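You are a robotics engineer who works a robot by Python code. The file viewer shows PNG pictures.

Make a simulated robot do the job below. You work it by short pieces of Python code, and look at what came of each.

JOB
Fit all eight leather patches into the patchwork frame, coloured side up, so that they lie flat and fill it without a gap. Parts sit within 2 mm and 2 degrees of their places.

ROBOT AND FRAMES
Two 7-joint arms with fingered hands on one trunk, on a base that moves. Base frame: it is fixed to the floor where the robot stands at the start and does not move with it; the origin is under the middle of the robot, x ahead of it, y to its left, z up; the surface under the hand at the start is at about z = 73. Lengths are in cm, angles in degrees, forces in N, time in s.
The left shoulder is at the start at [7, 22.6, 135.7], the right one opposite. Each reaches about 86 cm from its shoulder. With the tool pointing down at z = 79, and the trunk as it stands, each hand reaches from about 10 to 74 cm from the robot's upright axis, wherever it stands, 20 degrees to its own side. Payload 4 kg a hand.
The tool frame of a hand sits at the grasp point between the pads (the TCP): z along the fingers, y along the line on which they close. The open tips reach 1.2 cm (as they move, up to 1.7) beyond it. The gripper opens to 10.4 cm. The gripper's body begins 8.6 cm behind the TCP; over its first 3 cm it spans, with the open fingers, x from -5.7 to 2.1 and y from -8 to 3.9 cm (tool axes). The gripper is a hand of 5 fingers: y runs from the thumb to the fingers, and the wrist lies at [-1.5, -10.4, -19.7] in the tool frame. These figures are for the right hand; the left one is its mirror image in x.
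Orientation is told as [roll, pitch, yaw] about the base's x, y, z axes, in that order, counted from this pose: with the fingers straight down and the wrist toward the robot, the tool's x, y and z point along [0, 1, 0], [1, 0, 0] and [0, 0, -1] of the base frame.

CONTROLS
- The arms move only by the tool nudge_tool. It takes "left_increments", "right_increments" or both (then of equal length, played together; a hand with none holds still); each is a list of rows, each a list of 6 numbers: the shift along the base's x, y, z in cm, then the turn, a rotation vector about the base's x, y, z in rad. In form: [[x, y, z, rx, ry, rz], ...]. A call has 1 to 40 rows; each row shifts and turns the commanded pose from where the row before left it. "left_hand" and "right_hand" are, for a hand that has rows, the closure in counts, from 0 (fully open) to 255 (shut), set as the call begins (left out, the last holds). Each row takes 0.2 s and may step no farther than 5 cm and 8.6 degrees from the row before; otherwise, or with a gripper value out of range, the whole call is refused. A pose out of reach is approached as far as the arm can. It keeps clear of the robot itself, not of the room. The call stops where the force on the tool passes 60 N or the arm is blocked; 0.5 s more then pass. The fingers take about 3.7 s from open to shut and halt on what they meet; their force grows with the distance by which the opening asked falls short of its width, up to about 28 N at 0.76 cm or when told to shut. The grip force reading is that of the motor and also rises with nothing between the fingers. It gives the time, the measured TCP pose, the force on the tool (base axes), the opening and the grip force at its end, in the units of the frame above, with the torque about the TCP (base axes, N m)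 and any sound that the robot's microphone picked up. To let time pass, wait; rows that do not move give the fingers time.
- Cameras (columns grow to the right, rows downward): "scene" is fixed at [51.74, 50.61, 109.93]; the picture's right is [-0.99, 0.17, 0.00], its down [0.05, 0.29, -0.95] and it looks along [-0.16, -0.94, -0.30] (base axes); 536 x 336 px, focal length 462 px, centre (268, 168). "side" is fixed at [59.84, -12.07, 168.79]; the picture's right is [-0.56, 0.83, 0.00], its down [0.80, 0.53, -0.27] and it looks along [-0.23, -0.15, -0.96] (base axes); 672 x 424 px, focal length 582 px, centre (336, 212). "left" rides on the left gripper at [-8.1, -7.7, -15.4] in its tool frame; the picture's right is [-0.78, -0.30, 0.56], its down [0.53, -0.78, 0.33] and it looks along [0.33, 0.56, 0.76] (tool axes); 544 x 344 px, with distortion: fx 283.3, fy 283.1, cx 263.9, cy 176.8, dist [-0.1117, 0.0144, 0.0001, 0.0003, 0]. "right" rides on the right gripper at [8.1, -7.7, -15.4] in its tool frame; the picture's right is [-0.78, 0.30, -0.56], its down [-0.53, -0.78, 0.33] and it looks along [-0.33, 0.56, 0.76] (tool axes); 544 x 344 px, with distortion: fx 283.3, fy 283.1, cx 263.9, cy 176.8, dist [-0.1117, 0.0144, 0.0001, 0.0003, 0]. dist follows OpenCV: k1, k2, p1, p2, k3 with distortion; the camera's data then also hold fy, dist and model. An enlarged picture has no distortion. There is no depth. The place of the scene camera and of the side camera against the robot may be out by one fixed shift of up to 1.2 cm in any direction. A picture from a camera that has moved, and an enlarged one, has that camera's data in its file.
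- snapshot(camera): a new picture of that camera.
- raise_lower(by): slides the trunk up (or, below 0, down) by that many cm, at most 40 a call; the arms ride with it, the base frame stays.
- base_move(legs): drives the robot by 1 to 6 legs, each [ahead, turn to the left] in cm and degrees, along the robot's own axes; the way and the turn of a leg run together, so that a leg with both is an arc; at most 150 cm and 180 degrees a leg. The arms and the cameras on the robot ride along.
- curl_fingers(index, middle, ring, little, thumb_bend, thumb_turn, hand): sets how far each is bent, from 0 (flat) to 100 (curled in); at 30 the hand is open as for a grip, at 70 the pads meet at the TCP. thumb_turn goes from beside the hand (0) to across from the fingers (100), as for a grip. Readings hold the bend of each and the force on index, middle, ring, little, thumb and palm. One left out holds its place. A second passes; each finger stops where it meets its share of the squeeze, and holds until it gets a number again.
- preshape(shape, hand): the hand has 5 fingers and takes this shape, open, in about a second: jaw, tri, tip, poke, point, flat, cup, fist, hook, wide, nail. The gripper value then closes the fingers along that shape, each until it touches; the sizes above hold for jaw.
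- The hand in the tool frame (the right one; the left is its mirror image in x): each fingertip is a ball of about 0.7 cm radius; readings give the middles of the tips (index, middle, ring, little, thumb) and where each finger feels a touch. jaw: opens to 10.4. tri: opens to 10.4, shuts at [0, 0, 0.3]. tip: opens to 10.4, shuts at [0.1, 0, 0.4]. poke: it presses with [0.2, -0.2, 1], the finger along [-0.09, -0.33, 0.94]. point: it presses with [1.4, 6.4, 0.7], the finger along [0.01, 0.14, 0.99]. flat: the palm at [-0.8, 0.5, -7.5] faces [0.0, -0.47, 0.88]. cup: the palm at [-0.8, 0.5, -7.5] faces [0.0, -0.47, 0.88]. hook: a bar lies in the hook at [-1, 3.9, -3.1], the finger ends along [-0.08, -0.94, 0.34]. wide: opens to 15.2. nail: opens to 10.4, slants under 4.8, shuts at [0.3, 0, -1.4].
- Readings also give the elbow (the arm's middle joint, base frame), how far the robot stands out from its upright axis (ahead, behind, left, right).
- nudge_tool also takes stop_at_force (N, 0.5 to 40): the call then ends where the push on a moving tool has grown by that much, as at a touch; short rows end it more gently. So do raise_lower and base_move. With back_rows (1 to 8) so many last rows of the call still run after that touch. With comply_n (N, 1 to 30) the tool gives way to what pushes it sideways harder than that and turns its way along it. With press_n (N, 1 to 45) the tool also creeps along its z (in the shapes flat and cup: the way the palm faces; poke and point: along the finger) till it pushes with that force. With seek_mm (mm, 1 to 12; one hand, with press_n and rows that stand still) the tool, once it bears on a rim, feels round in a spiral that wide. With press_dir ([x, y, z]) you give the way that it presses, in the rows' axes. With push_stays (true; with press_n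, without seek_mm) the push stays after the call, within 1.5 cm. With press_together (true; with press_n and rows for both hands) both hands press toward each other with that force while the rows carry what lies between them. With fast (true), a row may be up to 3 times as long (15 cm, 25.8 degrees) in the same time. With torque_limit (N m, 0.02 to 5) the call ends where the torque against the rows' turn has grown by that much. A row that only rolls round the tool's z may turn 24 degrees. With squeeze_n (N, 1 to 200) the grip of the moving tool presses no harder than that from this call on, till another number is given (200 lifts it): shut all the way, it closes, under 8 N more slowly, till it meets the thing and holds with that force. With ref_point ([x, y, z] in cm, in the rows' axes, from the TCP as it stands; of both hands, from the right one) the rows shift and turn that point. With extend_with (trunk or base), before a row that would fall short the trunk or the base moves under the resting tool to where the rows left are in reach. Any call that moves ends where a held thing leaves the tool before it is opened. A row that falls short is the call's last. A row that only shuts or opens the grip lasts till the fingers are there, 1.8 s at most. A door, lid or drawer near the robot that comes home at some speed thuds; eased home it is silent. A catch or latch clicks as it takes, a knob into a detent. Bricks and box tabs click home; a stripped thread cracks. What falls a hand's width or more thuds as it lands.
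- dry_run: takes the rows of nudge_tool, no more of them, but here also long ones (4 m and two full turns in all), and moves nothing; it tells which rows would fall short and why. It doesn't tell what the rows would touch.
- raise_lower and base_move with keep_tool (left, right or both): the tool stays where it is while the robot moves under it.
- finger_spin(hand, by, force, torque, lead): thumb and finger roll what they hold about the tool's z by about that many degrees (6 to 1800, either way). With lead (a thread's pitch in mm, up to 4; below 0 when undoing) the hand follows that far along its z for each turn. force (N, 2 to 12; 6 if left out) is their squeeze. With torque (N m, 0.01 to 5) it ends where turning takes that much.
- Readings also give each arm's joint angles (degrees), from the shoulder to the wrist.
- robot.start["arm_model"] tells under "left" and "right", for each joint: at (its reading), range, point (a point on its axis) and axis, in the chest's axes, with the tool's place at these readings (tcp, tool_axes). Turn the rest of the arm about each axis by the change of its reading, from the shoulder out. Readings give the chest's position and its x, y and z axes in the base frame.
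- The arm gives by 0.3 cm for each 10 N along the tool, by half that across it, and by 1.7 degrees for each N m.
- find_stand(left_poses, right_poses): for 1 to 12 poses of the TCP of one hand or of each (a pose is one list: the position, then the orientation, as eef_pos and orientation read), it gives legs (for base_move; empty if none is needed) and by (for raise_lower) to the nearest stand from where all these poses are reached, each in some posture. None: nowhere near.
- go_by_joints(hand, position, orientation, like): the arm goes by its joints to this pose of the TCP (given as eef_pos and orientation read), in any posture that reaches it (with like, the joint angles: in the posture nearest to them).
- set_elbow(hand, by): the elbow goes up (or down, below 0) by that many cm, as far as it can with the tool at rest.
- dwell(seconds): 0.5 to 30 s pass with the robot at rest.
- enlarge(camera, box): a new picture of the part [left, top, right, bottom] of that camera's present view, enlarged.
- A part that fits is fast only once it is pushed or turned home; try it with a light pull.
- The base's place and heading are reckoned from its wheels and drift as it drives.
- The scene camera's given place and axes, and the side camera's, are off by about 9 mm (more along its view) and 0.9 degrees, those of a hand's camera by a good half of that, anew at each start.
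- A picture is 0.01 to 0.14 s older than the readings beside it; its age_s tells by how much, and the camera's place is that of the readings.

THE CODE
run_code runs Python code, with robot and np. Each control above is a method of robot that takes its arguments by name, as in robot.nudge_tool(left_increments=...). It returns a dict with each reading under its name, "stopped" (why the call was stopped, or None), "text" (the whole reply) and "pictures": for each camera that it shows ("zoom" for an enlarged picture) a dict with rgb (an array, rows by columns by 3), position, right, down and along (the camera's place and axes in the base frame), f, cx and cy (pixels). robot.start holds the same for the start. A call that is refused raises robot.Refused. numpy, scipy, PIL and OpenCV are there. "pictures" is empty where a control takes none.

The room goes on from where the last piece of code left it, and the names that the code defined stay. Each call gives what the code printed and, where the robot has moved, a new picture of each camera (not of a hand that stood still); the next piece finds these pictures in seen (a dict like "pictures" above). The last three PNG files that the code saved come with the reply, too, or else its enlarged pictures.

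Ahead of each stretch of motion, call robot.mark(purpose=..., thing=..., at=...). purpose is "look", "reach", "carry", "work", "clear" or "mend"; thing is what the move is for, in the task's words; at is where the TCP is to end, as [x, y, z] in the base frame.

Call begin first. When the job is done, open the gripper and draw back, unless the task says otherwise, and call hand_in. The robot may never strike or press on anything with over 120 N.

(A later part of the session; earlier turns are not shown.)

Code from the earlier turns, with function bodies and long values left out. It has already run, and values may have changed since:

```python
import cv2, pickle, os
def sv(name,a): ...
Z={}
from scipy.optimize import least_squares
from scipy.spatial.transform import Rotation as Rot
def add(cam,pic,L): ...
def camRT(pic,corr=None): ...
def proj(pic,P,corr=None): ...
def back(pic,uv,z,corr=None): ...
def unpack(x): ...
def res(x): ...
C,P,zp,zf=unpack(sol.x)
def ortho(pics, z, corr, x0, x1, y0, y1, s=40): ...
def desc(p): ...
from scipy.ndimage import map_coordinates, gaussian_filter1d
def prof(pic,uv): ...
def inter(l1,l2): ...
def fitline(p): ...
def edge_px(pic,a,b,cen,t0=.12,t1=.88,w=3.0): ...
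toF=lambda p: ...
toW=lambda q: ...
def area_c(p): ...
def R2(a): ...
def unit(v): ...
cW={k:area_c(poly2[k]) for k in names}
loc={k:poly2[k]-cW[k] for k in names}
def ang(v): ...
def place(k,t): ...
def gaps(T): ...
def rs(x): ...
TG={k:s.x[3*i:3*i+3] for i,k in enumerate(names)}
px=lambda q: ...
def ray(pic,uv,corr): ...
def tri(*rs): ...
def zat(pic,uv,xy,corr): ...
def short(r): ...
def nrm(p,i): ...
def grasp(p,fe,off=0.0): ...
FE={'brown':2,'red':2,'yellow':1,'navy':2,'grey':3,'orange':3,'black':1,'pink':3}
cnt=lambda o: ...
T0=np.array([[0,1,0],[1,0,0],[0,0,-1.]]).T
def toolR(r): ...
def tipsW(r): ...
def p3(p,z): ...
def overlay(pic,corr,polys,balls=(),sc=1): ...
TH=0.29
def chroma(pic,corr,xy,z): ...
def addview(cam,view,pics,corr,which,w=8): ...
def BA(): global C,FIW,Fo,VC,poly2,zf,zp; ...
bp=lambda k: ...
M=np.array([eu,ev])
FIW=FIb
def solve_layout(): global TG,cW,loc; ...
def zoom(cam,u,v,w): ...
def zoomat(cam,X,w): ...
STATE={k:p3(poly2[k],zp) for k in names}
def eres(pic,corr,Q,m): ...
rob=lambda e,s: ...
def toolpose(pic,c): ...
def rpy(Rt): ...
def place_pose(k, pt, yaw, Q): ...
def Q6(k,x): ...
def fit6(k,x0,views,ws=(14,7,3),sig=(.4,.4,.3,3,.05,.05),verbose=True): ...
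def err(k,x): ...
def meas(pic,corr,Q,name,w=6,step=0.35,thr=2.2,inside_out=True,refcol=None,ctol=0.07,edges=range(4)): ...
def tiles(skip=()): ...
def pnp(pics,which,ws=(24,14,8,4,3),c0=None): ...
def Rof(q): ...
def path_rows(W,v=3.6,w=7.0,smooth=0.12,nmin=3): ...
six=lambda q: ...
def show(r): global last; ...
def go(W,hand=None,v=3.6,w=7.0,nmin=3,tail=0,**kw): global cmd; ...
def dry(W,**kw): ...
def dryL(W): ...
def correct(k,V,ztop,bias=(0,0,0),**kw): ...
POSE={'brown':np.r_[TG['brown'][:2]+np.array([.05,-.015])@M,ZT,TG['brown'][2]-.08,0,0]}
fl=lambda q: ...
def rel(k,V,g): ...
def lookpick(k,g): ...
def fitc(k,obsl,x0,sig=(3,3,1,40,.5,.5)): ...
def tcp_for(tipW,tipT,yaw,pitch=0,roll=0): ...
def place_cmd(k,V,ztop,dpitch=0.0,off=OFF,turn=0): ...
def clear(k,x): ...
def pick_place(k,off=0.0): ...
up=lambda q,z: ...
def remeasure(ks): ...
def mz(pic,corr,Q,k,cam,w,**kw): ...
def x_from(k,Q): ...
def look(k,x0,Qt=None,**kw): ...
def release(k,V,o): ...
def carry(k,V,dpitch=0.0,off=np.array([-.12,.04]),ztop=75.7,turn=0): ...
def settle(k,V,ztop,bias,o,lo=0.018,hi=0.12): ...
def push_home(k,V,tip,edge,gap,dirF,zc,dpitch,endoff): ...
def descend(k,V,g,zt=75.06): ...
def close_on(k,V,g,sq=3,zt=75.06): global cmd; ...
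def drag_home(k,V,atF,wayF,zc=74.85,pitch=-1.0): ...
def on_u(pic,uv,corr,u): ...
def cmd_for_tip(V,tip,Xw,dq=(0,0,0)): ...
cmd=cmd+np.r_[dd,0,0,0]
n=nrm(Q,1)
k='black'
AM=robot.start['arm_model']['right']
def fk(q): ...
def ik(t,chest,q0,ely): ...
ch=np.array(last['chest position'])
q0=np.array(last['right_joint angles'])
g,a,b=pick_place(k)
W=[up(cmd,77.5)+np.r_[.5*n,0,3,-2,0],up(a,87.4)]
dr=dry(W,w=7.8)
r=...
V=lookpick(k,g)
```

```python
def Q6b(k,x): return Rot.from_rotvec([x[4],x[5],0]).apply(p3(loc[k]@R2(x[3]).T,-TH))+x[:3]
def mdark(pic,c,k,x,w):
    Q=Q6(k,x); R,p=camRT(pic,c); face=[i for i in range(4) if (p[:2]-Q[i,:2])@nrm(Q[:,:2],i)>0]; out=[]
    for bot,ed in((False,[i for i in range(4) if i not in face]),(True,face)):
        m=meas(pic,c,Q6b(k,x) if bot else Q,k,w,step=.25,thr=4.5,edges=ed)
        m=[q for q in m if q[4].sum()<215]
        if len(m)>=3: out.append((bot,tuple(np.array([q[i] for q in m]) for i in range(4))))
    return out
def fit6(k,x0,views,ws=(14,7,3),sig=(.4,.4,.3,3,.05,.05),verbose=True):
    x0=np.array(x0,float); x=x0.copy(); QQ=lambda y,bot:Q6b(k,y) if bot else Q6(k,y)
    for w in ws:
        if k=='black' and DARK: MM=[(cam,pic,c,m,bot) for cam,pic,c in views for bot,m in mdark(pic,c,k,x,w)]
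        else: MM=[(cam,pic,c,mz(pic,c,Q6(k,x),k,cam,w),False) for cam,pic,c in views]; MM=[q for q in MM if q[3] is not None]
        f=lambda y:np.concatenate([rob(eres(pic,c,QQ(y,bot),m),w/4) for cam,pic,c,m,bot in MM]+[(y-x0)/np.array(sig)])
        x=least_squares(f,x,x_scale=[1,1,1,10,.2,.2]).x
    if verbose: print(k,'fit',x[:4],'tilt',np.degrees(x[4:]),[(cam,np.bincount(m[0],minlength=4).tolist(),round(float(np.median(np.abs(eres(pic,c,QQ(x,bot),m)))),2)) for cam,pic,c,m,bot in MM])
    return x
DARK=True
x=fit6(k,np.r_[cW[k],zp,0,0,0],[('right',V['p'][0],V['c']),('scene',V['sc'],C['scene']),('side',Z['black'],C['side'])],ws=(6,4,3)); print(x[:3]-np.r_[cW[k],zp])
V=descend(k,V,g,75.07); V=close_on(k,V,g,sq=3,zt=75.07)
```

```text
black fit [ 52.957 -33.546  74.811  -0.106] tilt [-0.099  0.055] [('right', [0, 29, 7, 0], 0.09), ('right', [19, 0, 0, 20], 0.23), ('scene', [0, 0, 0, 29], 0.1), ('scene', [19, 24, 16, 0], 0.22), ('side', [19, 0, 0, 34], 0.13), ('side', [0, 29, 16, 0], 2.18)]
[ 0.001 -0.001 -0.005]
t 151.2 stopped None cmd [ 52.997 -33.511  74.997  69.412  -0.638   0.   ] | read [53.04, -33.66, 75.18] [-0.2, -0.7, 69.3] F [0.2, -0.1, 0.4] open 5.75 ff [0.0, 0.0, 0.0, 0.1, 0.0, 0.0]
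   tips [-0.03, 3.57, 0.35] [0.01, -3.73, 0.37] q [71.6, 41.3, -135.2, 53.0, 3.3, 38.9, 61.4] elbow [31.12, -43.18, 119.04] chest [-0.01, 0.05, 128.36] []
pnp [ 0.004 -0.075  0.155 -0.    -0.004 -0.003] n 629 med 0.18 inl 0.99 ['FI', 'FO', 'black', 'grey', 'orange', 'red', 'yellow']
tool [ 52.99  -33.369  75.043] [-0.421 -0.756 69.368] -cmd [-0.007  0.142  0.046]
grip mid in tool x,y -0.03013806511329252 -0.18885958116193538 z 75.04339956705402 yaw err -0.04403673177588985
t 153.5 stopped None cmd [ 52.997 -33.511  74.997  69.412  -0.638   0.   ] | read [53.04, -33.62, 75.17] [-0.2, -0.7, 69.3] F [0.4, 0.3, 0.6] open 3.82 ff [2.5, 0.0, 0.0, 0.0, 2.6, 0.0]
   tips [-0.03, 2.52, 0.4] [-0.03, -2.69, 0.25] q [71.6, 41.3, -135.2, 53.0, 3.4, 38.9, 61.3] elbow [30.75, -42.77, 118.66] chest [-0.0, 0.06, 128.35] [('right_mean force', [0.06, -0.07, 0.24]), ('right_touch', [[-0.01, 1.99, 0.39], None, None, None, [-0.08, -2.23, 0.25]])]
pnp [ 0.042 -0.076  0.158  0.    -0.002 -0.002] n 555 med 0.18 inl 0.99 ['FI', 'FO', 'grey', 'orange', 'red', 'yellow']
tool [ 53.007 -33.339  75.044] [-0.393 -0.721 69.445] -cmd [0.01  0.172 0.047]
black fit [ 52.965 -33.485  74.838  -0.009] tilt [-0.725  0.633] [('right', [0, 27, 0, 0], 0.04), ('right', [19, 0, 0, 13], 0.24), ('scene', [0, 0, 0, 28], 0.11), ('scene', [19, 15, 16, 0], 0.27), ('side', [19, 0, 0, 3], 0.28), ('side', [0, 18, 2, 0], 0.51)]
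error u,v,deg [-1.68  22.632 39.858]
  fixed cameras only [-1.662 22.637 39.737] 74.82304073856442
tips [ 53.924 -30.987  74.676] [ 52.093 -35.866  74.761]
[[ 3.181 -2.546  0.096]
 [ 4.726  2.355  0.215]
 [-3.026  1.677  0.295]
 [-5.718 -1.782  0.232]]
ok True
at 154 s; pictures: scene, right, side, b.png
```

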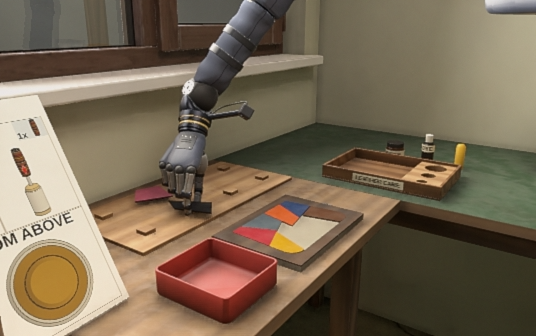

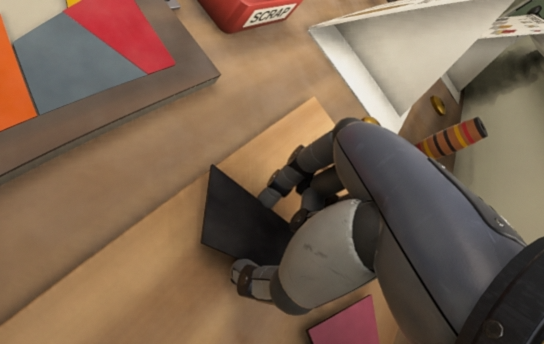

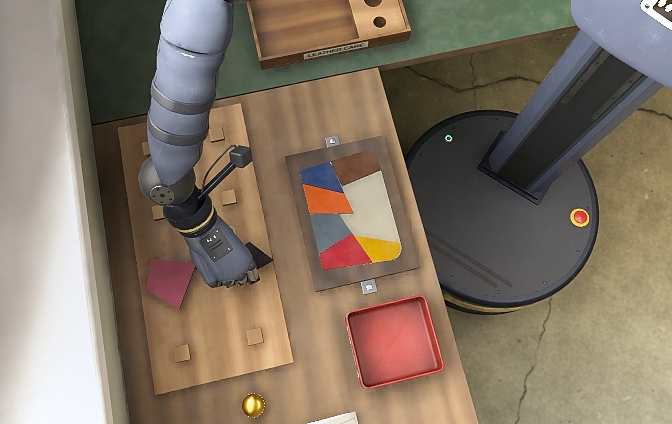

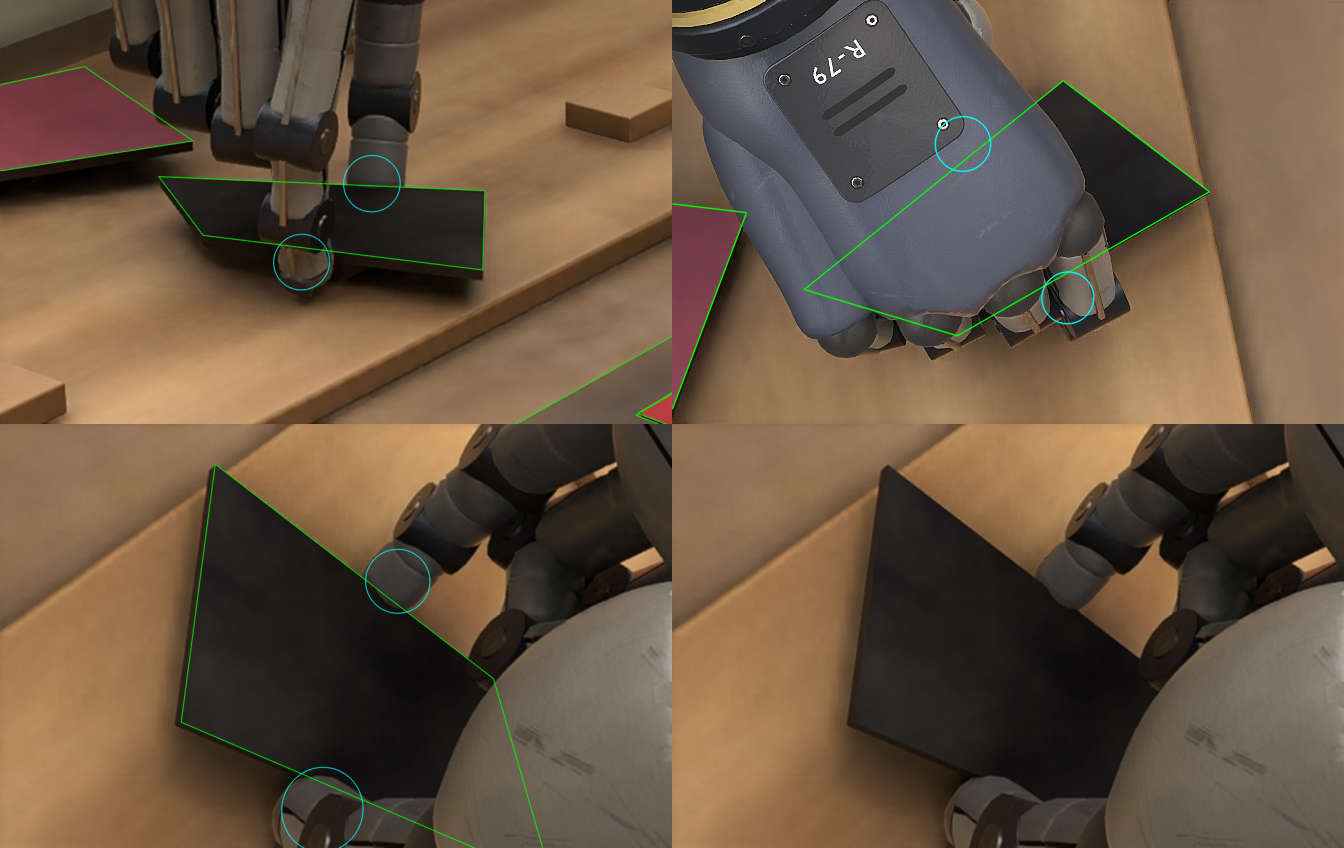

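```python
def clear(k,x):
    # smallest and largest gap along the stretch that two edges share
    T={q:np.r_[p[:2],p[3]] for q,p in POSE.items() if q!=k}; T[k]=np.r_[x[:2],x[3]]
    Q={q:place(q,T[q]) for q in T}; Q['F']=FIW; out={}
    for a,i,b,j,g0,g1 in gaps(T):
        if k in(a,b):
            p0,p1=Q[a][i],Q[a][(i+1)%4]; d=(p1-p0)/np.linalg.norm(p1-p0)**2
            t=np.clip(sorted([(Q[b][j]-p0)@d,(Q[b][(j+1)%4]-p0)@d]),0,1)
            out[(b if a==k else a)+(str(j) if b=='F' else '')]=tuple(round(float(g0+(g1-g0)*s),3) for s in t)
    print('clearances',out); return out
V=carry(k,V,dpitch=-.8,ztop=75.7,off=np.array([-.06,.05]))
for bias in ((0,.0,0),(0,.025,0),(-.02,.025,.2)): print(bias); clear(k,np.r_[TG[k][:2]+np.array(bias[:2])@M,0,TG[k][2]+bias[2]])
```

```text
['every row is in reach']
t 156.8 stopped None cmd [ 35.441 -19.255  75.909  29.554  -1.438   0.   ] | read [35.63, -19.27, 76.02] [-0.3, -1.5, 29.8] F [0.4, -0.1, 0.9] open 3.82 ff [2.5, 0.0, 0.1, 0.1, 2.4, 0.0]
   tips [-0.03, 2.52, 0.4] [-0.03, -2.69, 0.25] q [51.1, 57.3, -114.9, 113.8, -13.8, -38.5, 87.7] elbow [21.26, -49.34, 115.42] chest [0.09, 0.14, 128.13] [('right_mean force', [-0.13, -0.17, 0.11]), ('right_touch', [[-0.02, 2.04, 0.37], None, None, None, [0.05, -2.17, 0.25]])]
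pnp [ 0.1    0.045 -0.128  0.002  0.001  0.001] n 262 med 0.39 inl 0.89 ['FI', 'FO', 'red', 'yellow']
tool [ 35.379 -19.203  75.97 ] [-0.351 -1.324 29.879] -cmd [-0.062  0.053  0.061]
  from the hand [ 0.    -0.003  0.295] 75.76171900313224
black fit [ 35.319 -19.29   75.771 -39.575] tilt [2.329 2.47 ] [('right', [0, 16, 0, 0], 0.82), ('right', [19, 0, 0, 15], 0.45), ('scene', [0, 0, 8, 21], 1.03), ('scene', [19, 17, 0, 0], 0.38), ('side', [19, 0, 0, 0], 0.05), ('side', [0, 14, 4, 0], 1.61)]
error u,v,deg [-0.041  0.045  0.292]
  fixed cameras only [ 0.     0.034 -0.096] 75.77598990611153
tips [ 37.588 -17.971  75.628] [ 33.068 -20.567  75.658]
[[ 3.14  -2.486 -0.099]
 [ 4.685  2.416  0.001]
 [-3.052  1.724  0.46 ]
 [-5.741 -1.738  0.49 ]]
clearances {'F2': (0.098, 0.07), 'yellow': (0.058, 0.105), 'grey': (0.064, 0.088), 'orange': (0.116, 0.129), 'red': (0.047, 0.048)}
(0, 0.0, 0)
clearances {'F2': (0.046, 0.045), 'yellow': (0.088, 0.174), 'grey': (0.145, 0.148), 'orange': (0.051, 0.051), 'red': (0.107, 0.106)}
(0, 0.025, 0)
clearances {'F2': (0.071, 0.07), 'yellow': (0.078, 0.165), 'grey': (0.121, 0.125), 'orange': (0.056, 0.056), 'red': (0.084, 0.083)}
(-0.02, 0.025, 0.2)
clearances {'F2': (0.076, 0.057), 'yellow': (0.077, 0.137), 'grey': (0.098, 0.115), 'orange': (0.087, 0.095), 'red': (0.074, 0.074)}
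at 157 s; pictures: scene, right, side, b.png
```

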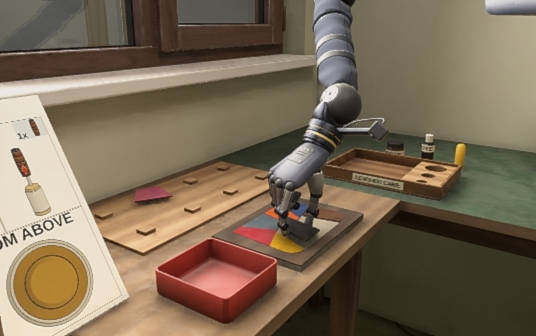

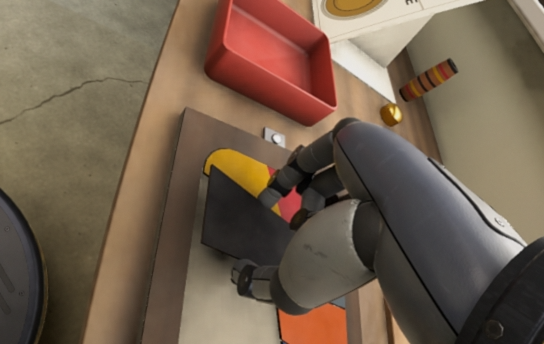

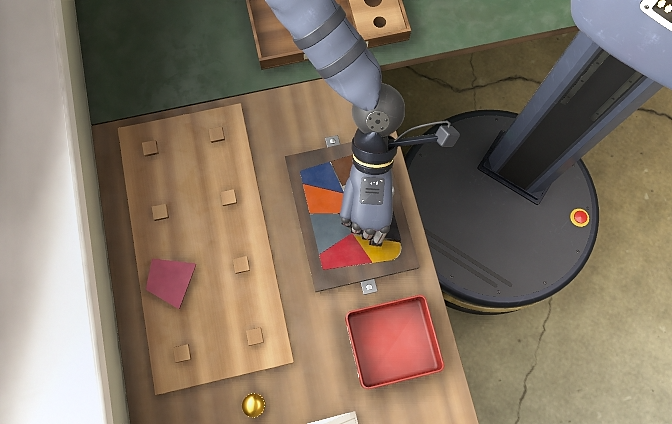

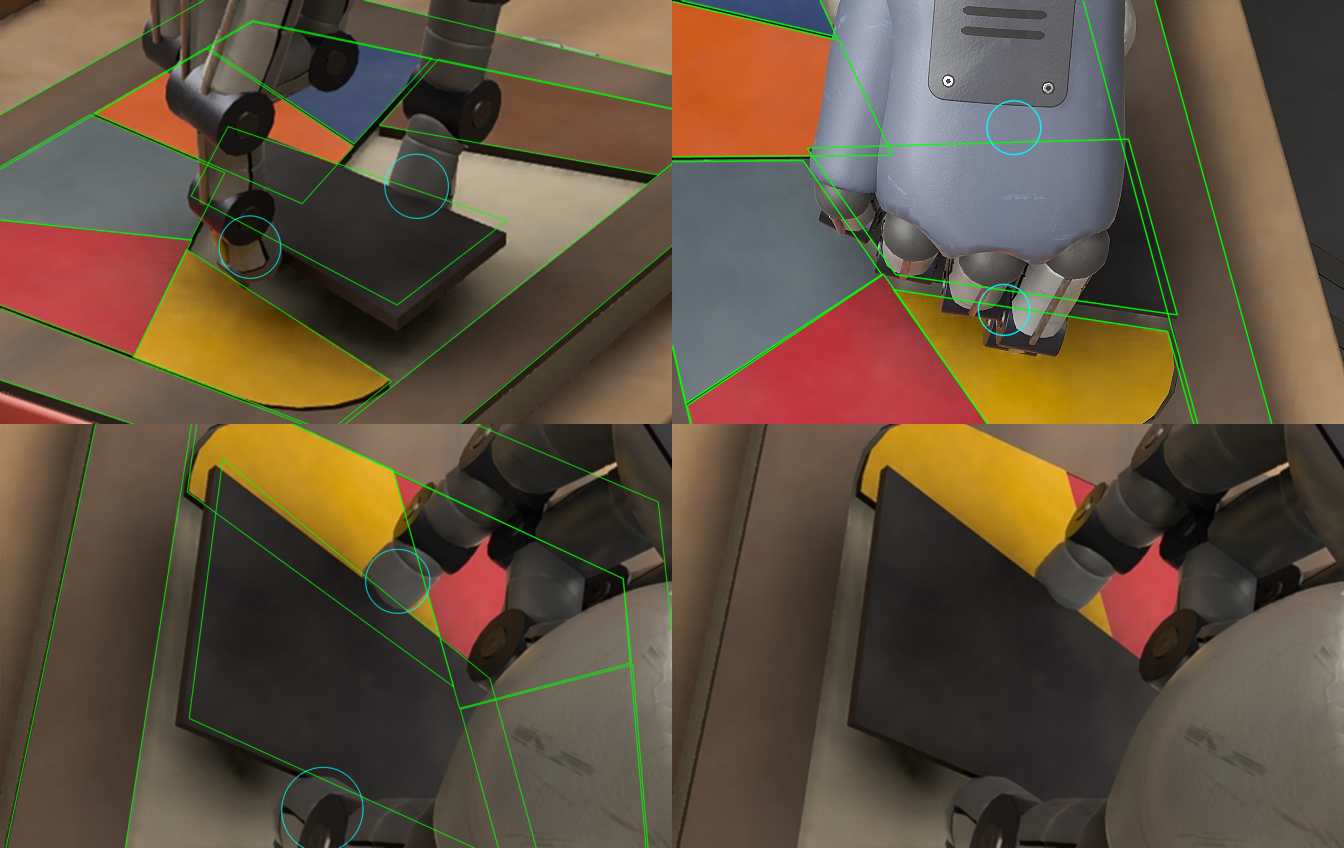

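```python
DARK=False
Qt=np.array([[3.181,-2.546,.096],[4.726,2.355,.215],[-3.026,1.677,.295],[-5.718,-1.782,.232]])
V=look(k,V['x'],Qt,ws=(5,4,3),sig=(.1,.1,.1,1,.01,.01)); print(V['Qt']); clear(k,V['x'])
```

```text
pnp [ 0.092  0.016 -0.178  0.003 -0.     0.001] n 259 med 0.35 inl 0.85 ['FI', 'FO', 'red', 'yellow']
tool [ 35.35  -19.212  76.018] [-0.44  -1.275 29.821] -cmd [-0.092  0.044  0.109]
  from the hand [ 0.027 -0.018  0.235] 75.80990498958377
black fit [ 35.257 -19.294  75.759 -40.323] tilt [-0.876  0.249] [('right', [19, 28, 6, 15], 0.61), ('scene', [19, 23, 1, 15], 0.43), ('side', [19, 22, 13, 7], 1.2)]
error u,v,deg [ 0.004  0.002 -0.456]
  fixed cameras only [-0.056 -0.017 -0.524] 75.77595412072765
tips [ 37.56  -17.983  75.674] [ 33.037 -20.574  75.708]
[[ 3.198 -2.482  0.189]
 [ 4.684  2.436  0.359]
 [-3.06   1.668  0.307]
 [-5.71  -1.821  0.18 ]]
clearances {'F2': (0.037, 0.077), 'yellow': (0.052, 0.2), 'grey': (0.183, 0.155), 'orange': (0.022, 0.003), 'red': (0.113, 0.109)}
at 157 s; pictures: b.png
```

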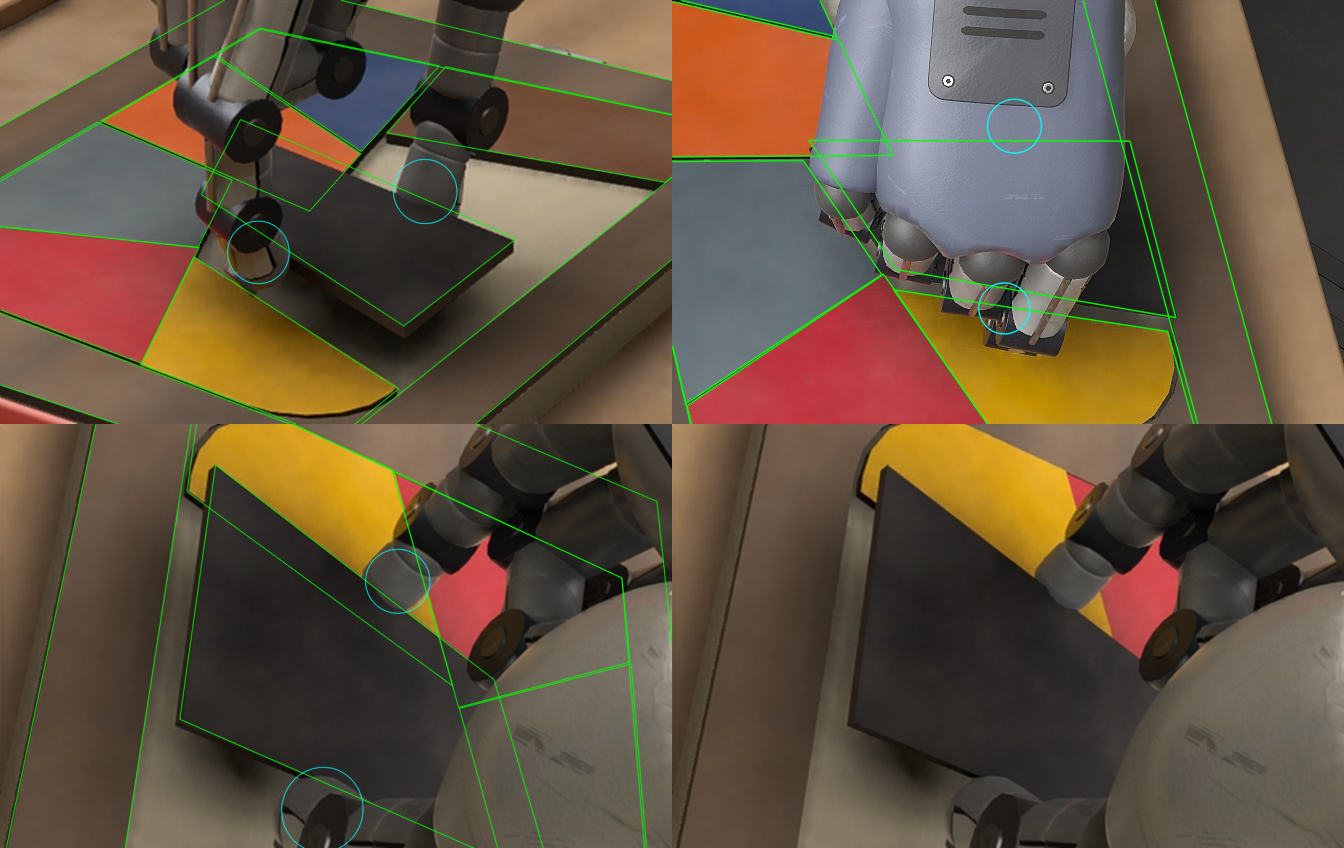

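```python
ZT=74.215
def flatten(q):
    pic=Z['red']; Q=back(pic,proj(pic,Q6(q,POSE[q]),C['side']),ZT,C['side']); x=x_from(q,Q); POSE[q]=x; STATE[q]=Q6(q,x)
for q in POSE: flatten(q); print(q,err(q,POSE[q]))
gam=lambda im:np.clip(255*(im/255.)**.55*1.15,0,255)
hp=zoom('right',235,215,150)
sv('a.png',gam(cv2.resize(V['sc']['rgb'][90:300,160:440],None,fx=4,fy=4,interpolation=cv2.INTER_CUBIC)))
sv('b.png',gam(cv2.resize(V['sd']['rgb'][110:350,360:560],None,fx=4,fy=4,interpolation=cv2.INTER_CUBIC)))
TL=[zoom('right',200,130,140),zoom('right',175,215,140),zoom('right',165,300,140),zoom('right',320,305,140),zoom('right',265,165,140)]
c=pnp(TL,['FI','FO','orange','red','yellow']); pt,Rt=toolpose(TL[0],c); print(pt,rpy(Rt),err(k,x_from(k,pt+Qt@Rt.T)))
sv('c.png',np.vstack([np.hstack([overlay(TL[i],c,STATE.values()) for i in ii]) for ii in((0,4),(2,3))]))
```

```text
brown [ 0.011 -0.073  0.079]
red [0.001 0.022 0.3  ]
grey [-0.056  0.056 -0.029]
navy [ 0.009  0.043 -0.229]
orange [-0.009  0.027 -0.172]
yellow [-0.016  0.087  0.538]
pnp [ 0.056  0.101 -0.041 -0.001 -0.    -0.001] n 191 med 0.37 inl 0.72 ['FI', 'FO', 'orange', 'red', 'yellow']
[ 35.425 -19.187  75.88 ] [-0.284 -1.533 29.869] [-0.043  0.02   0.288]
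at 157 s; pictures: a.png, b.png, c.png
```

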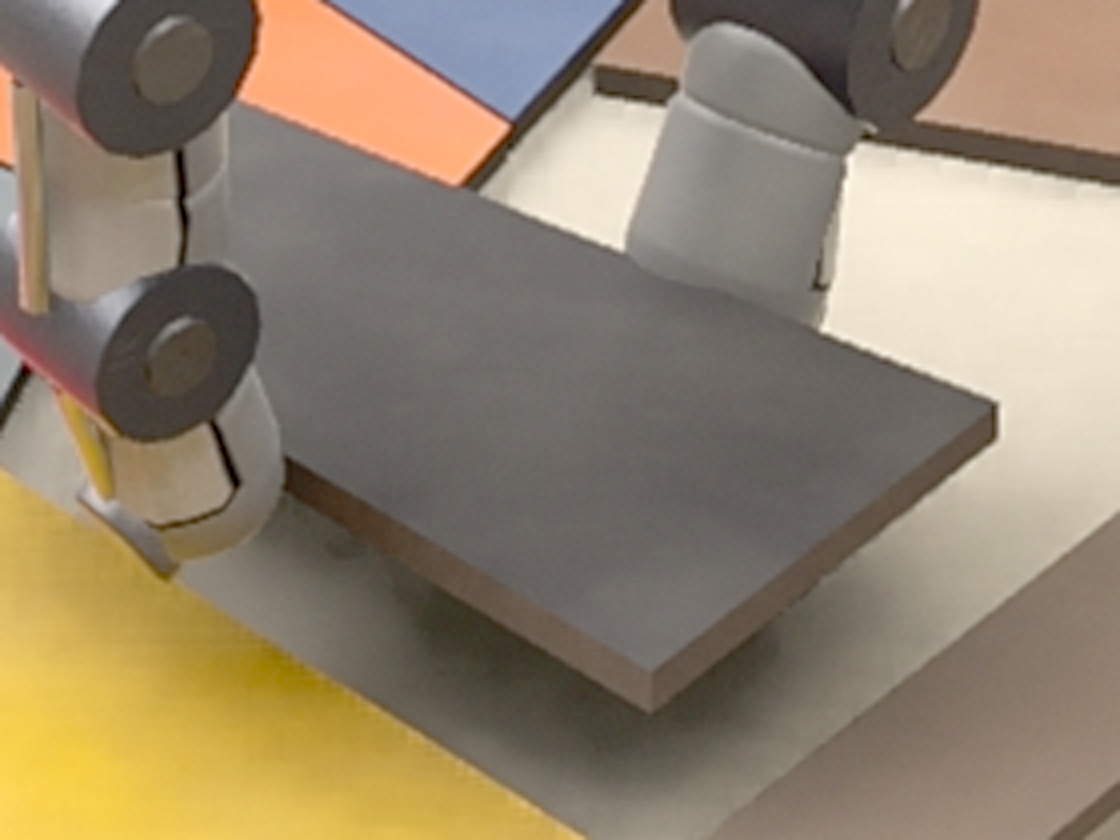

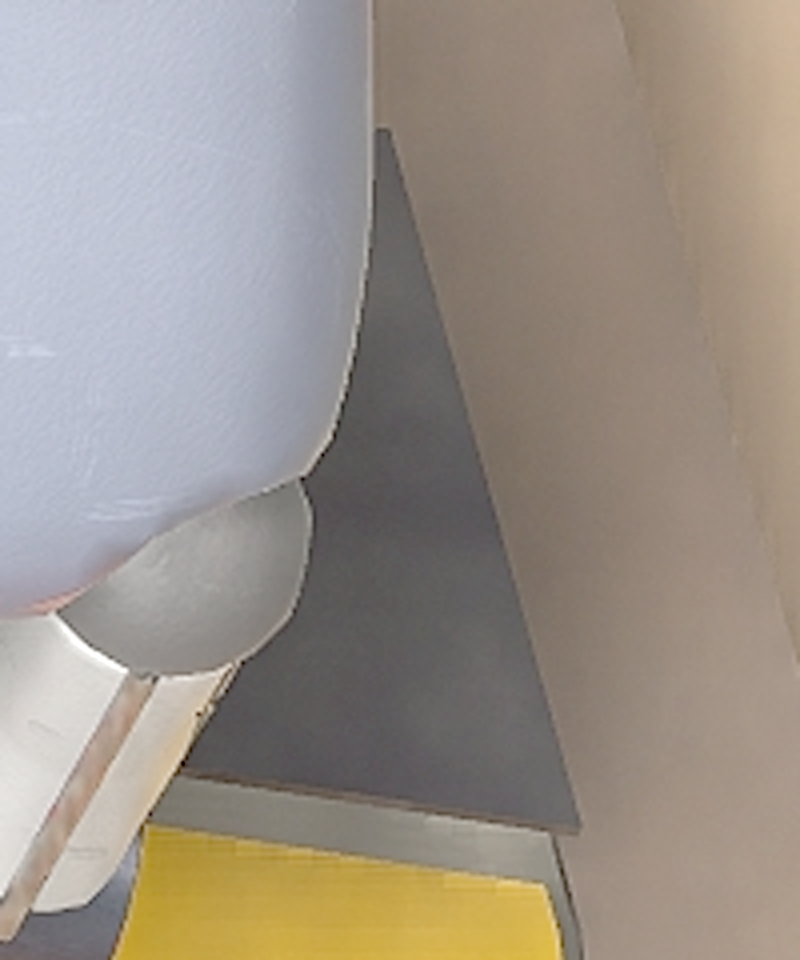

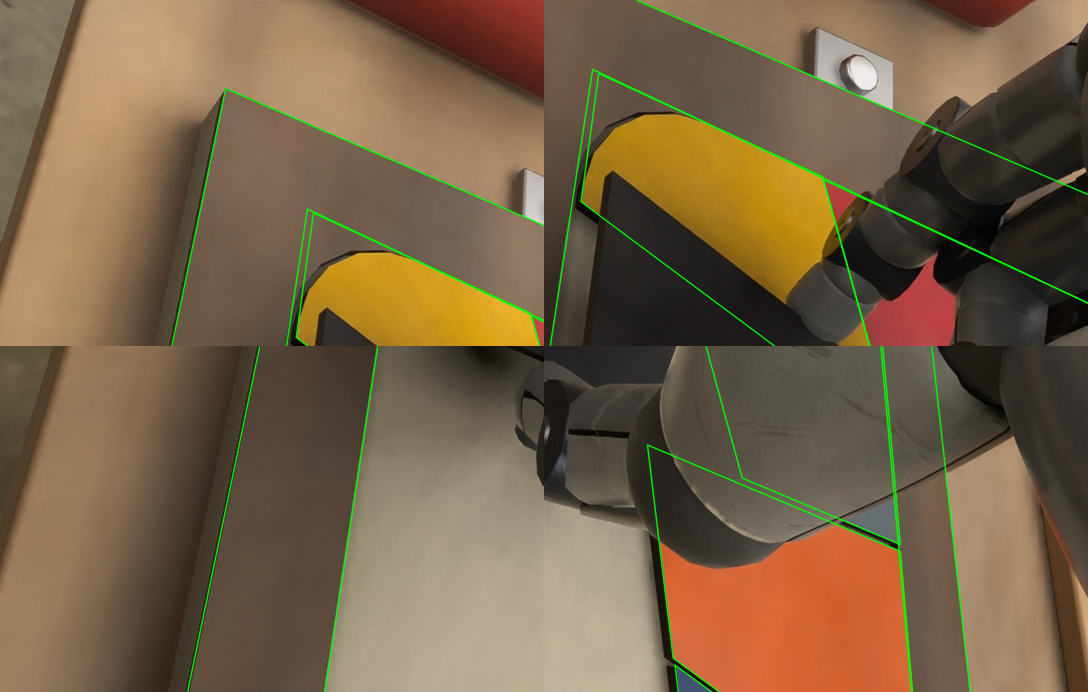

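```python
SEG={'scene':[(3,.22,.52,0,'g'),(3,.84,.97,0,'g'),(0,.04,.45,1,'g'),(1,.04,.45,0,'c'),(0,.1,.95,0,'c')],
     'side':[(0,.08,.95,0,'g'),(1,.03,.3,1,'g')],
     'right':[(1,.03,.42,0,'g'),(1,.74,.86,0,'g'),(0,.05,.7,1,'g'),(3,.9,.985,1,'g')]}
def segm(pic,c,Q,i,t0,t1,mode,w):
    j=(i+1)%4; ts=np.arange(t0,t1,0.15/np.linalg.norm(Q[j]-Q[i])); A=proj(pic,Q[i]+ts[:,None]*(Q[j]-Q[i]),c); d=unit(A[-1]-A[0]); n=np.array([-d[1],d[0]]); s=np.arange(-w-3,w+3.01,.125); U=[]
    for a in A:
        pr=np.mean([prof(pic,a+o*d+s[:,None]*n) for o in range(-2,3)],0)
        if mode=='c': pr=((pr[:,0]-pr[:,2])/pr.sum(1))[:,None]
        g=np.linalg.norm(gaussian_filter1d(pr,5,axis=0,order=1),axis=1); g[np.abs(s)>w]=0; U.append(a+s[g.argmax()]*n)
    return np.full(len(ts),i),ts,np.array(U),np.tile(n,(len(ts),1))
def fitblack(x0,views):
    x=np.array(x0,float); QQ=lambda y,bot:Q6b('black',y) if bot else Q6('black',y)
    for w in (5,3,2.5):
        MM=[(cam,pic,c,segm(pic,c,QQ(x,b_),i,t0,t1,mo,w),b_) for cam,pic,c in views for i,t0,t1,b_,mo in SEG[cam]]
        x=least_squares(lambda y:np.concatenate([rob(eres(pic,c,QQ(y,b_),m),1.0)*(0.5 if cam=='right' else 1) for cam,pic,c,m,b_ in MM]+[(y-x0)/np.array([.3,.3,.3,3,.02,.02])]),x,x_scale=[1,1,1,10,.2,.2]).x
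    print('black',err('black',x),x[2],np.degrees(x[4:]),[round(float(np.median(eres(pic,c,QQ(x,b_),m))),2) for cam,pic,c,m,b_ in MM]); return x
def lookblack(Qt):
    TL=[zoom('right',200,130,140),zoom('right',175,215,140),zoom('right',165,300,140),zoom('right',320,305,140),zoom('right',265,165,140)]
    c=pnp(TL,['FI','FO','orange','red','yellow']); pt,Rt=toolpose(TL[0],c); x0=x_from('black',pt+Qt@Rt.T); print('from the hand',err('black',x0),x0[2])
    V=dict(p=[zoom('right',250,215,200)],sc=zoomat('scene',x0[:3],90),sd=zoomat('side',x0[:3],112),c=c,pt=pt,Rt=Rt,tw=pt+np.array(last['right_fingertips'])@Rt.T)
    vs=[('right',V['p'][0],c),('scene',V['sc'],C['scene']),('side',V['sd'],C['side'])]
    fitblack(x0,vs[1:]); x=fitblack(x0,vs); V.update(x=x,Qt=(Q6('black',x)-pt)@Rt); print('tips',V['tw'][0],V['tw'][4])
    PP=[Q6('black',x)]
    sv('b.png',np.hstack([cv2.resize(overlay(V['sc'],C['scene'],PP,(),2),(672,424),interpolation=cv2.INTER_AREA),overlay(V['sd'],C['side'],PP)]))
    return V
V=lookblack(Qt); print(V['Qt']); clear(k,V['x'])
```

```text
pnp [ 0.055  0.101 -0.041 -0.001 -0.    -0.001] n 190 med 0.36 inl 0.72 ['FI', 'FO', 'orange', 'red', 'yellow']
from the hand [-0.044  0.02   0.289] 75.67079083057273
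black [-0.047  0.004  0.262] 75.65135959569908 [0.337 1.014] [0.12, -0.89, -0.25, 0.24, -0.13, 0.12, -0.37]
black [-0.058  0.009  0.394] 75.65889030586462 [0.279 0.855] [0.14, 0.38, -0.63, 0.6, 0.12, -0.76, -0.12, 0.26, -0.13, 0.25, -0.36]
tips [ 37.635 -17.954  75.547] [ 33.115 -20.55   75.558]
[[ 3.19  -2.541  0.074]
 [ 4.745  2.357  0.231]
 [-3.008  1.691  0.335]
 [-5.707 -1.762  0.251]]
clearances {'F2': (0.064, 0.028), 'yellow': (0.072, 0.095), 'grey': (0.083, 0.114), 'orange': (0.127, 0.145), 'red': (0.071, 0.073)}
at 157 s; pictures: b.png
```

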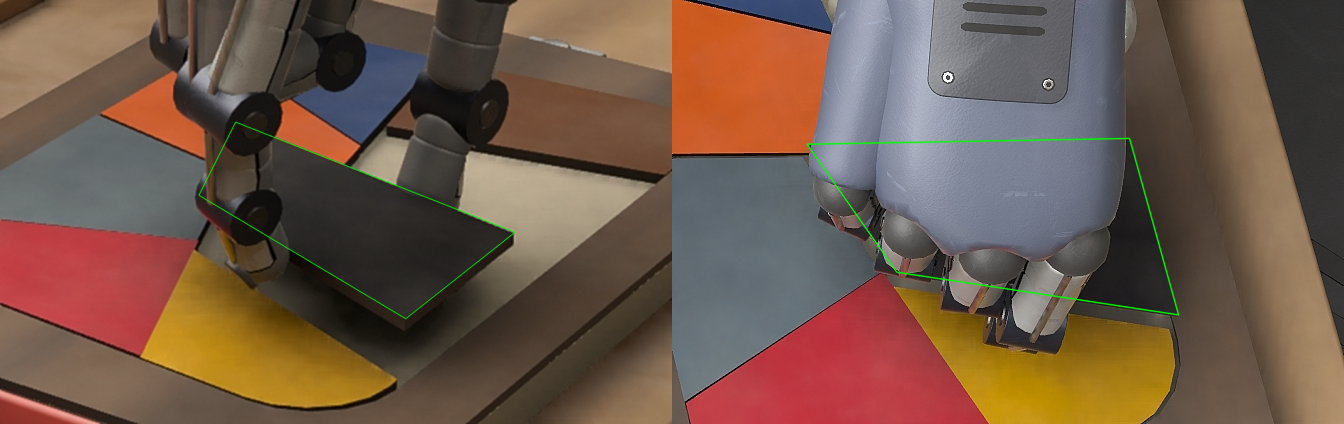

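```python
x=correct(k,V,75.2,(-.055,.028,.3),tail=2)
V=lookblack(V['Qt']); m=np.array(list(clear(k,V['x']).values()))
def releaseblack(V):
    robot.mark(purpose='clear',thing='black leather patch',at=fl(cmd))
    r=robot.nudge_tool(right_increments=[[0.]*6],right_hand=cnt(5.6)); show(r)
    x0=np.r_[V['x'][:2],ZT,V['x'][3],0,0]
    V2=look('black',x0,ws=(6,4,3),sig=(.1,.1,.1,1,.02,.02)); clear('black',V2['x']); POSE['black']=V2['x']; STATE['black']=Q6('black',V2['x'])
    sv('a.png',gam(cv2.resize(V2['sc']['rgb'],None,fx=2,fy=2,interpolation=cv2.INTER_CUBIC))); return V2
if m.min()>0.025: V=releaseblack(V); print('RELEASED')
```

```text
t 158.1 stopped None cmd [ 35.454 -19.271  75.45   29.461  -1.438   0.   ] | read [35.42, -19.33, 75.55] [-0.3, -1.5, 29.8] F [-0.2, -0.5, -0.1] open 3.82 ff [2.5, 0.1, 0.0, 0.0, 2.5, 0.0]
   tips [-0.03, 2.52, 0.4] [-0.03, -2.69, 0.25] q [50.4, 57.0, -114.6, 113.0, -14.6, -38.1, 88.2] elbow [21.33, -49.5, 115.3] chest [0.09, 0.14, 128.13] [('right_mean force', [-0.36, 0.13, 0.11]), ('right_touch', [[-0.01, 1.93, 0.41], None, None, None, [-0.01, -2.2, 0.31]])]
pnp [-0.052  0.1   -0.018 -0.003  0.002 -0.001] n 190 med 0.44 inl 0.78 ['FI', 'FO', 'orange', 'red', 'yellow']
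from the hand [ 0.043 -0.007  0.438] 75.23208321741589
black [ 0.05  -0.014  0.275] 75.22206281794404 [0.374 1.007] [0.11, -0.87, -0.01, 0.25, -0.25, 0.12, -0.26]
black [ 0.041 -0.009  0.39 ] 75.22930604818937 [0.311 0.853] [0.12, 0.37, -0.75, 0.63, 0.12, -0.75, 0.0, 0.24, -0.25, 0.25, -0.38]
tips [ 37.554 -18.015  75.12 ] [ 33.036 -20.614  75.131]
clearances {'F2': (0.046, 0.01), 'yellow': (0.171, 0.194), 'grey': (0.134, 0.166), 'orange': (0.026, 0.044), 'red': (0.123, 0.125)}
at 158 s; pictures: scene, right, side, b.png
```

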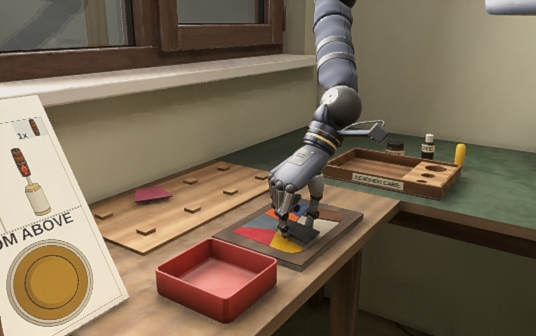

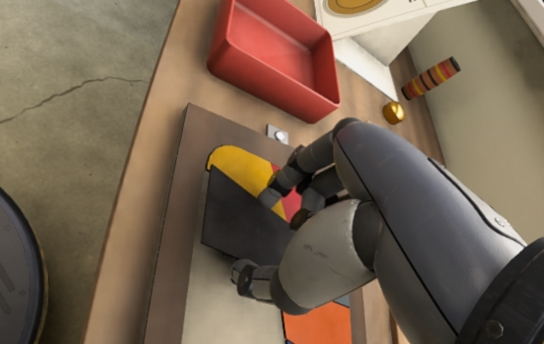

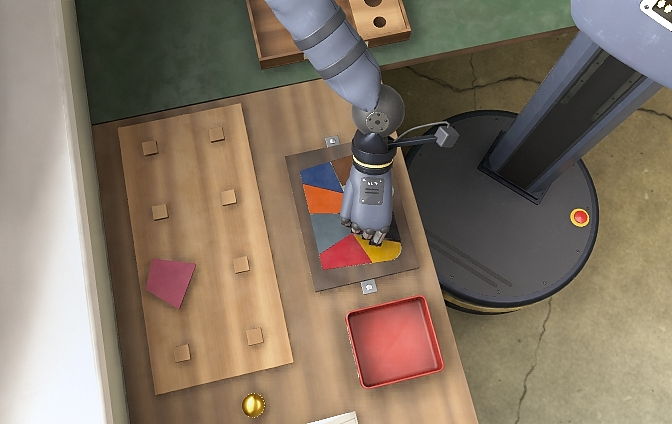

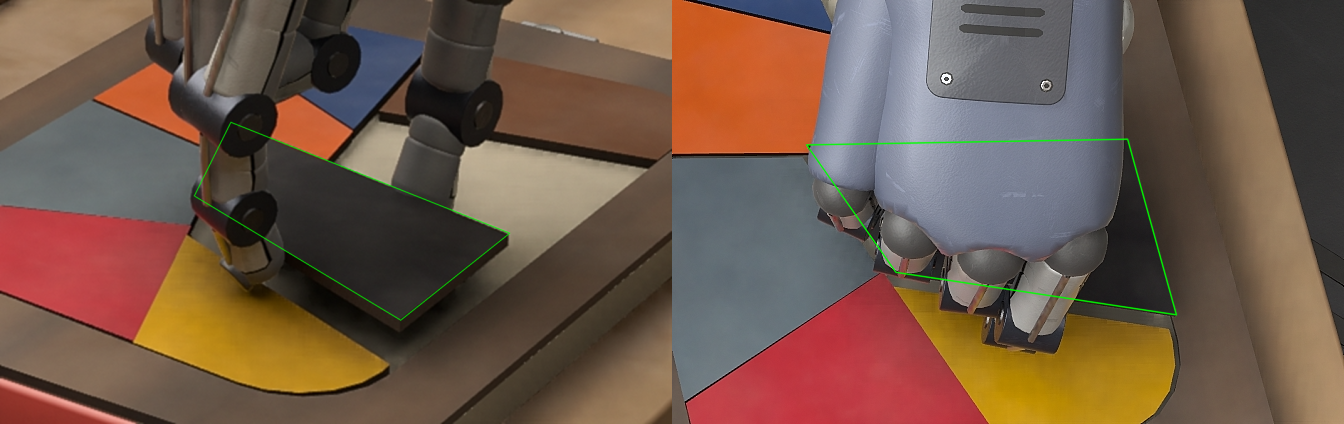

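```python
x=correct(k,V,75.2,(-.04,.03,.3),tail=3)
V=lookblack(V['Qt']); cl=clear(k,V['x']); m=np.array(list(cl.values()))
if m.min()>0.02 and min(cl['orange'])>0.06: V=releaseblack(V); print('RELEASED')
```

```text
t 159.6 stopped None cmd [ 35.538 -19.238  75.421  29.371  -1.438   0.   ] | read [35.49, -19.24, 75.55] [-0.3, -1.5, 29.8] F [-0.3, 1.0, 0.1] open 3.82 ff [2.5, 0.0, 0.0, 0.0, 2.5, 0.0]
   tips [-0.03, 2.52, 0.4] [-0.03, -2.69, 0.25] q [50.4, 56.8, -114.6, 113.0, -14.4, -38.3, 88.1] elbow [21.3, -48.98, 115.38] chest [0.09, 0.14, 128.13] [('right_mean force', [-0.11, -0.02, -0.44]), ('right_touch', [[0.07, 1.99, 0.41], None, None, None, [-0.03, -2.2, 0.34]])]
pnp [-0.065 -0.03   0.    -0.002  0.002 -0.001] n 190 med 0.45 inl 0.76 ['FI', 'FO', 'orange', 'red', 'yellow']
from the hand [-0.047 -0.058  0.397] 75.22155481591864
black [-0.042 -0.062  0.266] 75.20983077436435 [0.381 1.006] [0.12, -0.75, -0.12, 0.25, -0.25, 0.13, -0.37]
black [-0.05  -0.058  0.39 ] 75.21690136404531 [0.326 0.86 ] [0.01, 0.36, -0.86, 0.74, 0.13, -0.69, -0.12, 0.31, -0.25, 0.26, -0.37]
tips [ 37.578 -17.917  75.112] [ 33.06  -20.516  75.124]
clearances {'F2': (-0.002, -0.039), 'yellow': (0.104, 0.127), 'grey': (0.148, 0.179), 'orange': (0.106, 0.124), 'red': (0.136, 0.138)}
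at 160 s; pictures: scene, side, b.png
```

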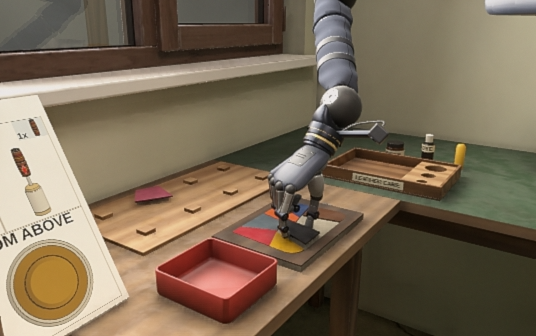

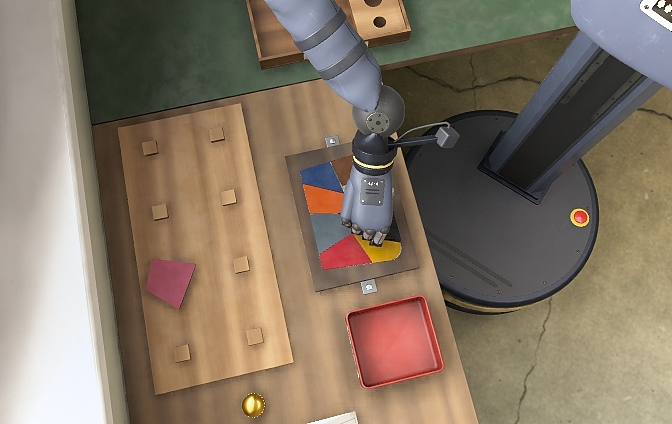

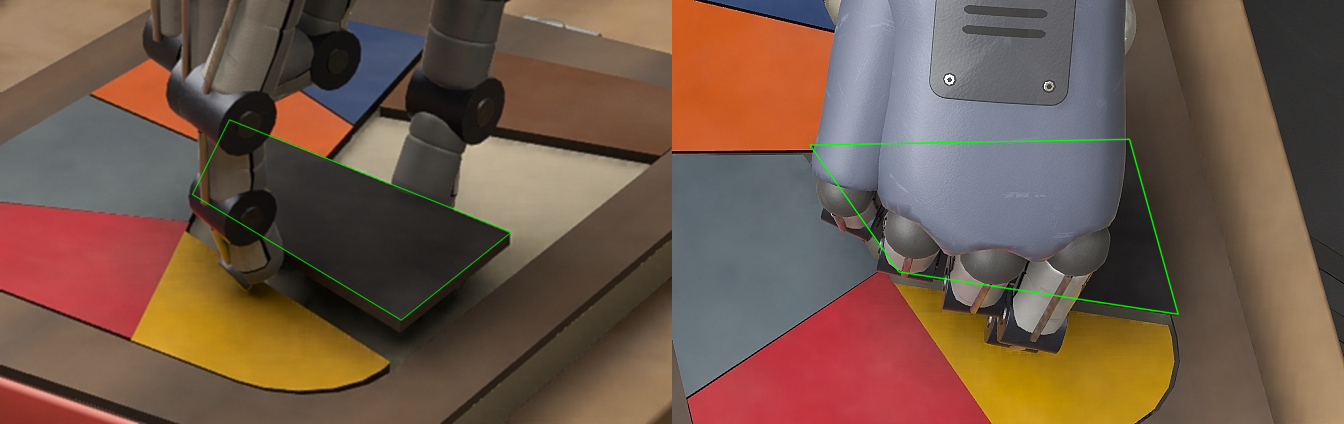

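```python
r=go([cmd+np.r_[np.array([0,.055])@M,0,0,0,0]],v=1.2,tail=3)
V=lookblack(V['Qt']); cl=clear(k,V['x']); m=np.array(list(cl.values()))
if m.min()>0.012 and min(cl['orange'])>0.05: V=releaseblack(V); print('RELEASED')
```

```text
t 161.1 stopped None cmd [ 35.578 -19.275  75.421  29.371  -1.438   0.   ] | read [35.58, -19.44, 75.51] [-0.3, -1.5, 29.8] F [0.0, -0.5, -0.1] open 3.82 ff [2.5, 0.1, 0.1, 0.1, 2.5, 0.1]
   tips [-0.03, 2.52, 0.4] [-0.03, -2.69, 0.25] q [50.5, 57.0, -114.6, 112.8, -14.4, -38.0, 88.1] elbow [21.63, -49.04, 115.1] chest [0.09, 0.14, 128.13] [('right_mean force', [-0.01, -0.32, -0.02]), ('right_touch', [[0.03, 2.02, 0.4], None, None, None, [0.0, -2.25, 0.27]])]
pnp [-0.086  0.126  0.012 -0.001  0.001 -0.002] n 190 med 0.43 inl 0.78 ['FI', 'FO', 'orange', 'red', 'yellow']
from the hand [-0.03   0.092  0.395] 75.20651386138508
black [-0.022  0.086  0.293] 75.2023328417276 [0.338 0.965] [0.12, -0.75, -0.13, 0.24, -0.18, 0.13, -0.26]
black [-0.029  0.09   0.399] 75.20815668577451 [0.3   0.837] [0.12, 0.26, -1.0, 0.63, 0.13, -0.63, -0.0, 0.25, -0.12, 0.24, -0.38]
tips [ 37.673 -18.034  75.1  ] [ 33.155 -20.633  75.114]
clearances {'F2': (0.146, 0.109), 'yellow': (0.069, 0.091), 'grey': (0.016, 0.048), 'orange': (0.117, 0.136), 'red': (0.005, 0.007)}
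at 161 s; pictures: scene, side, b.png
```

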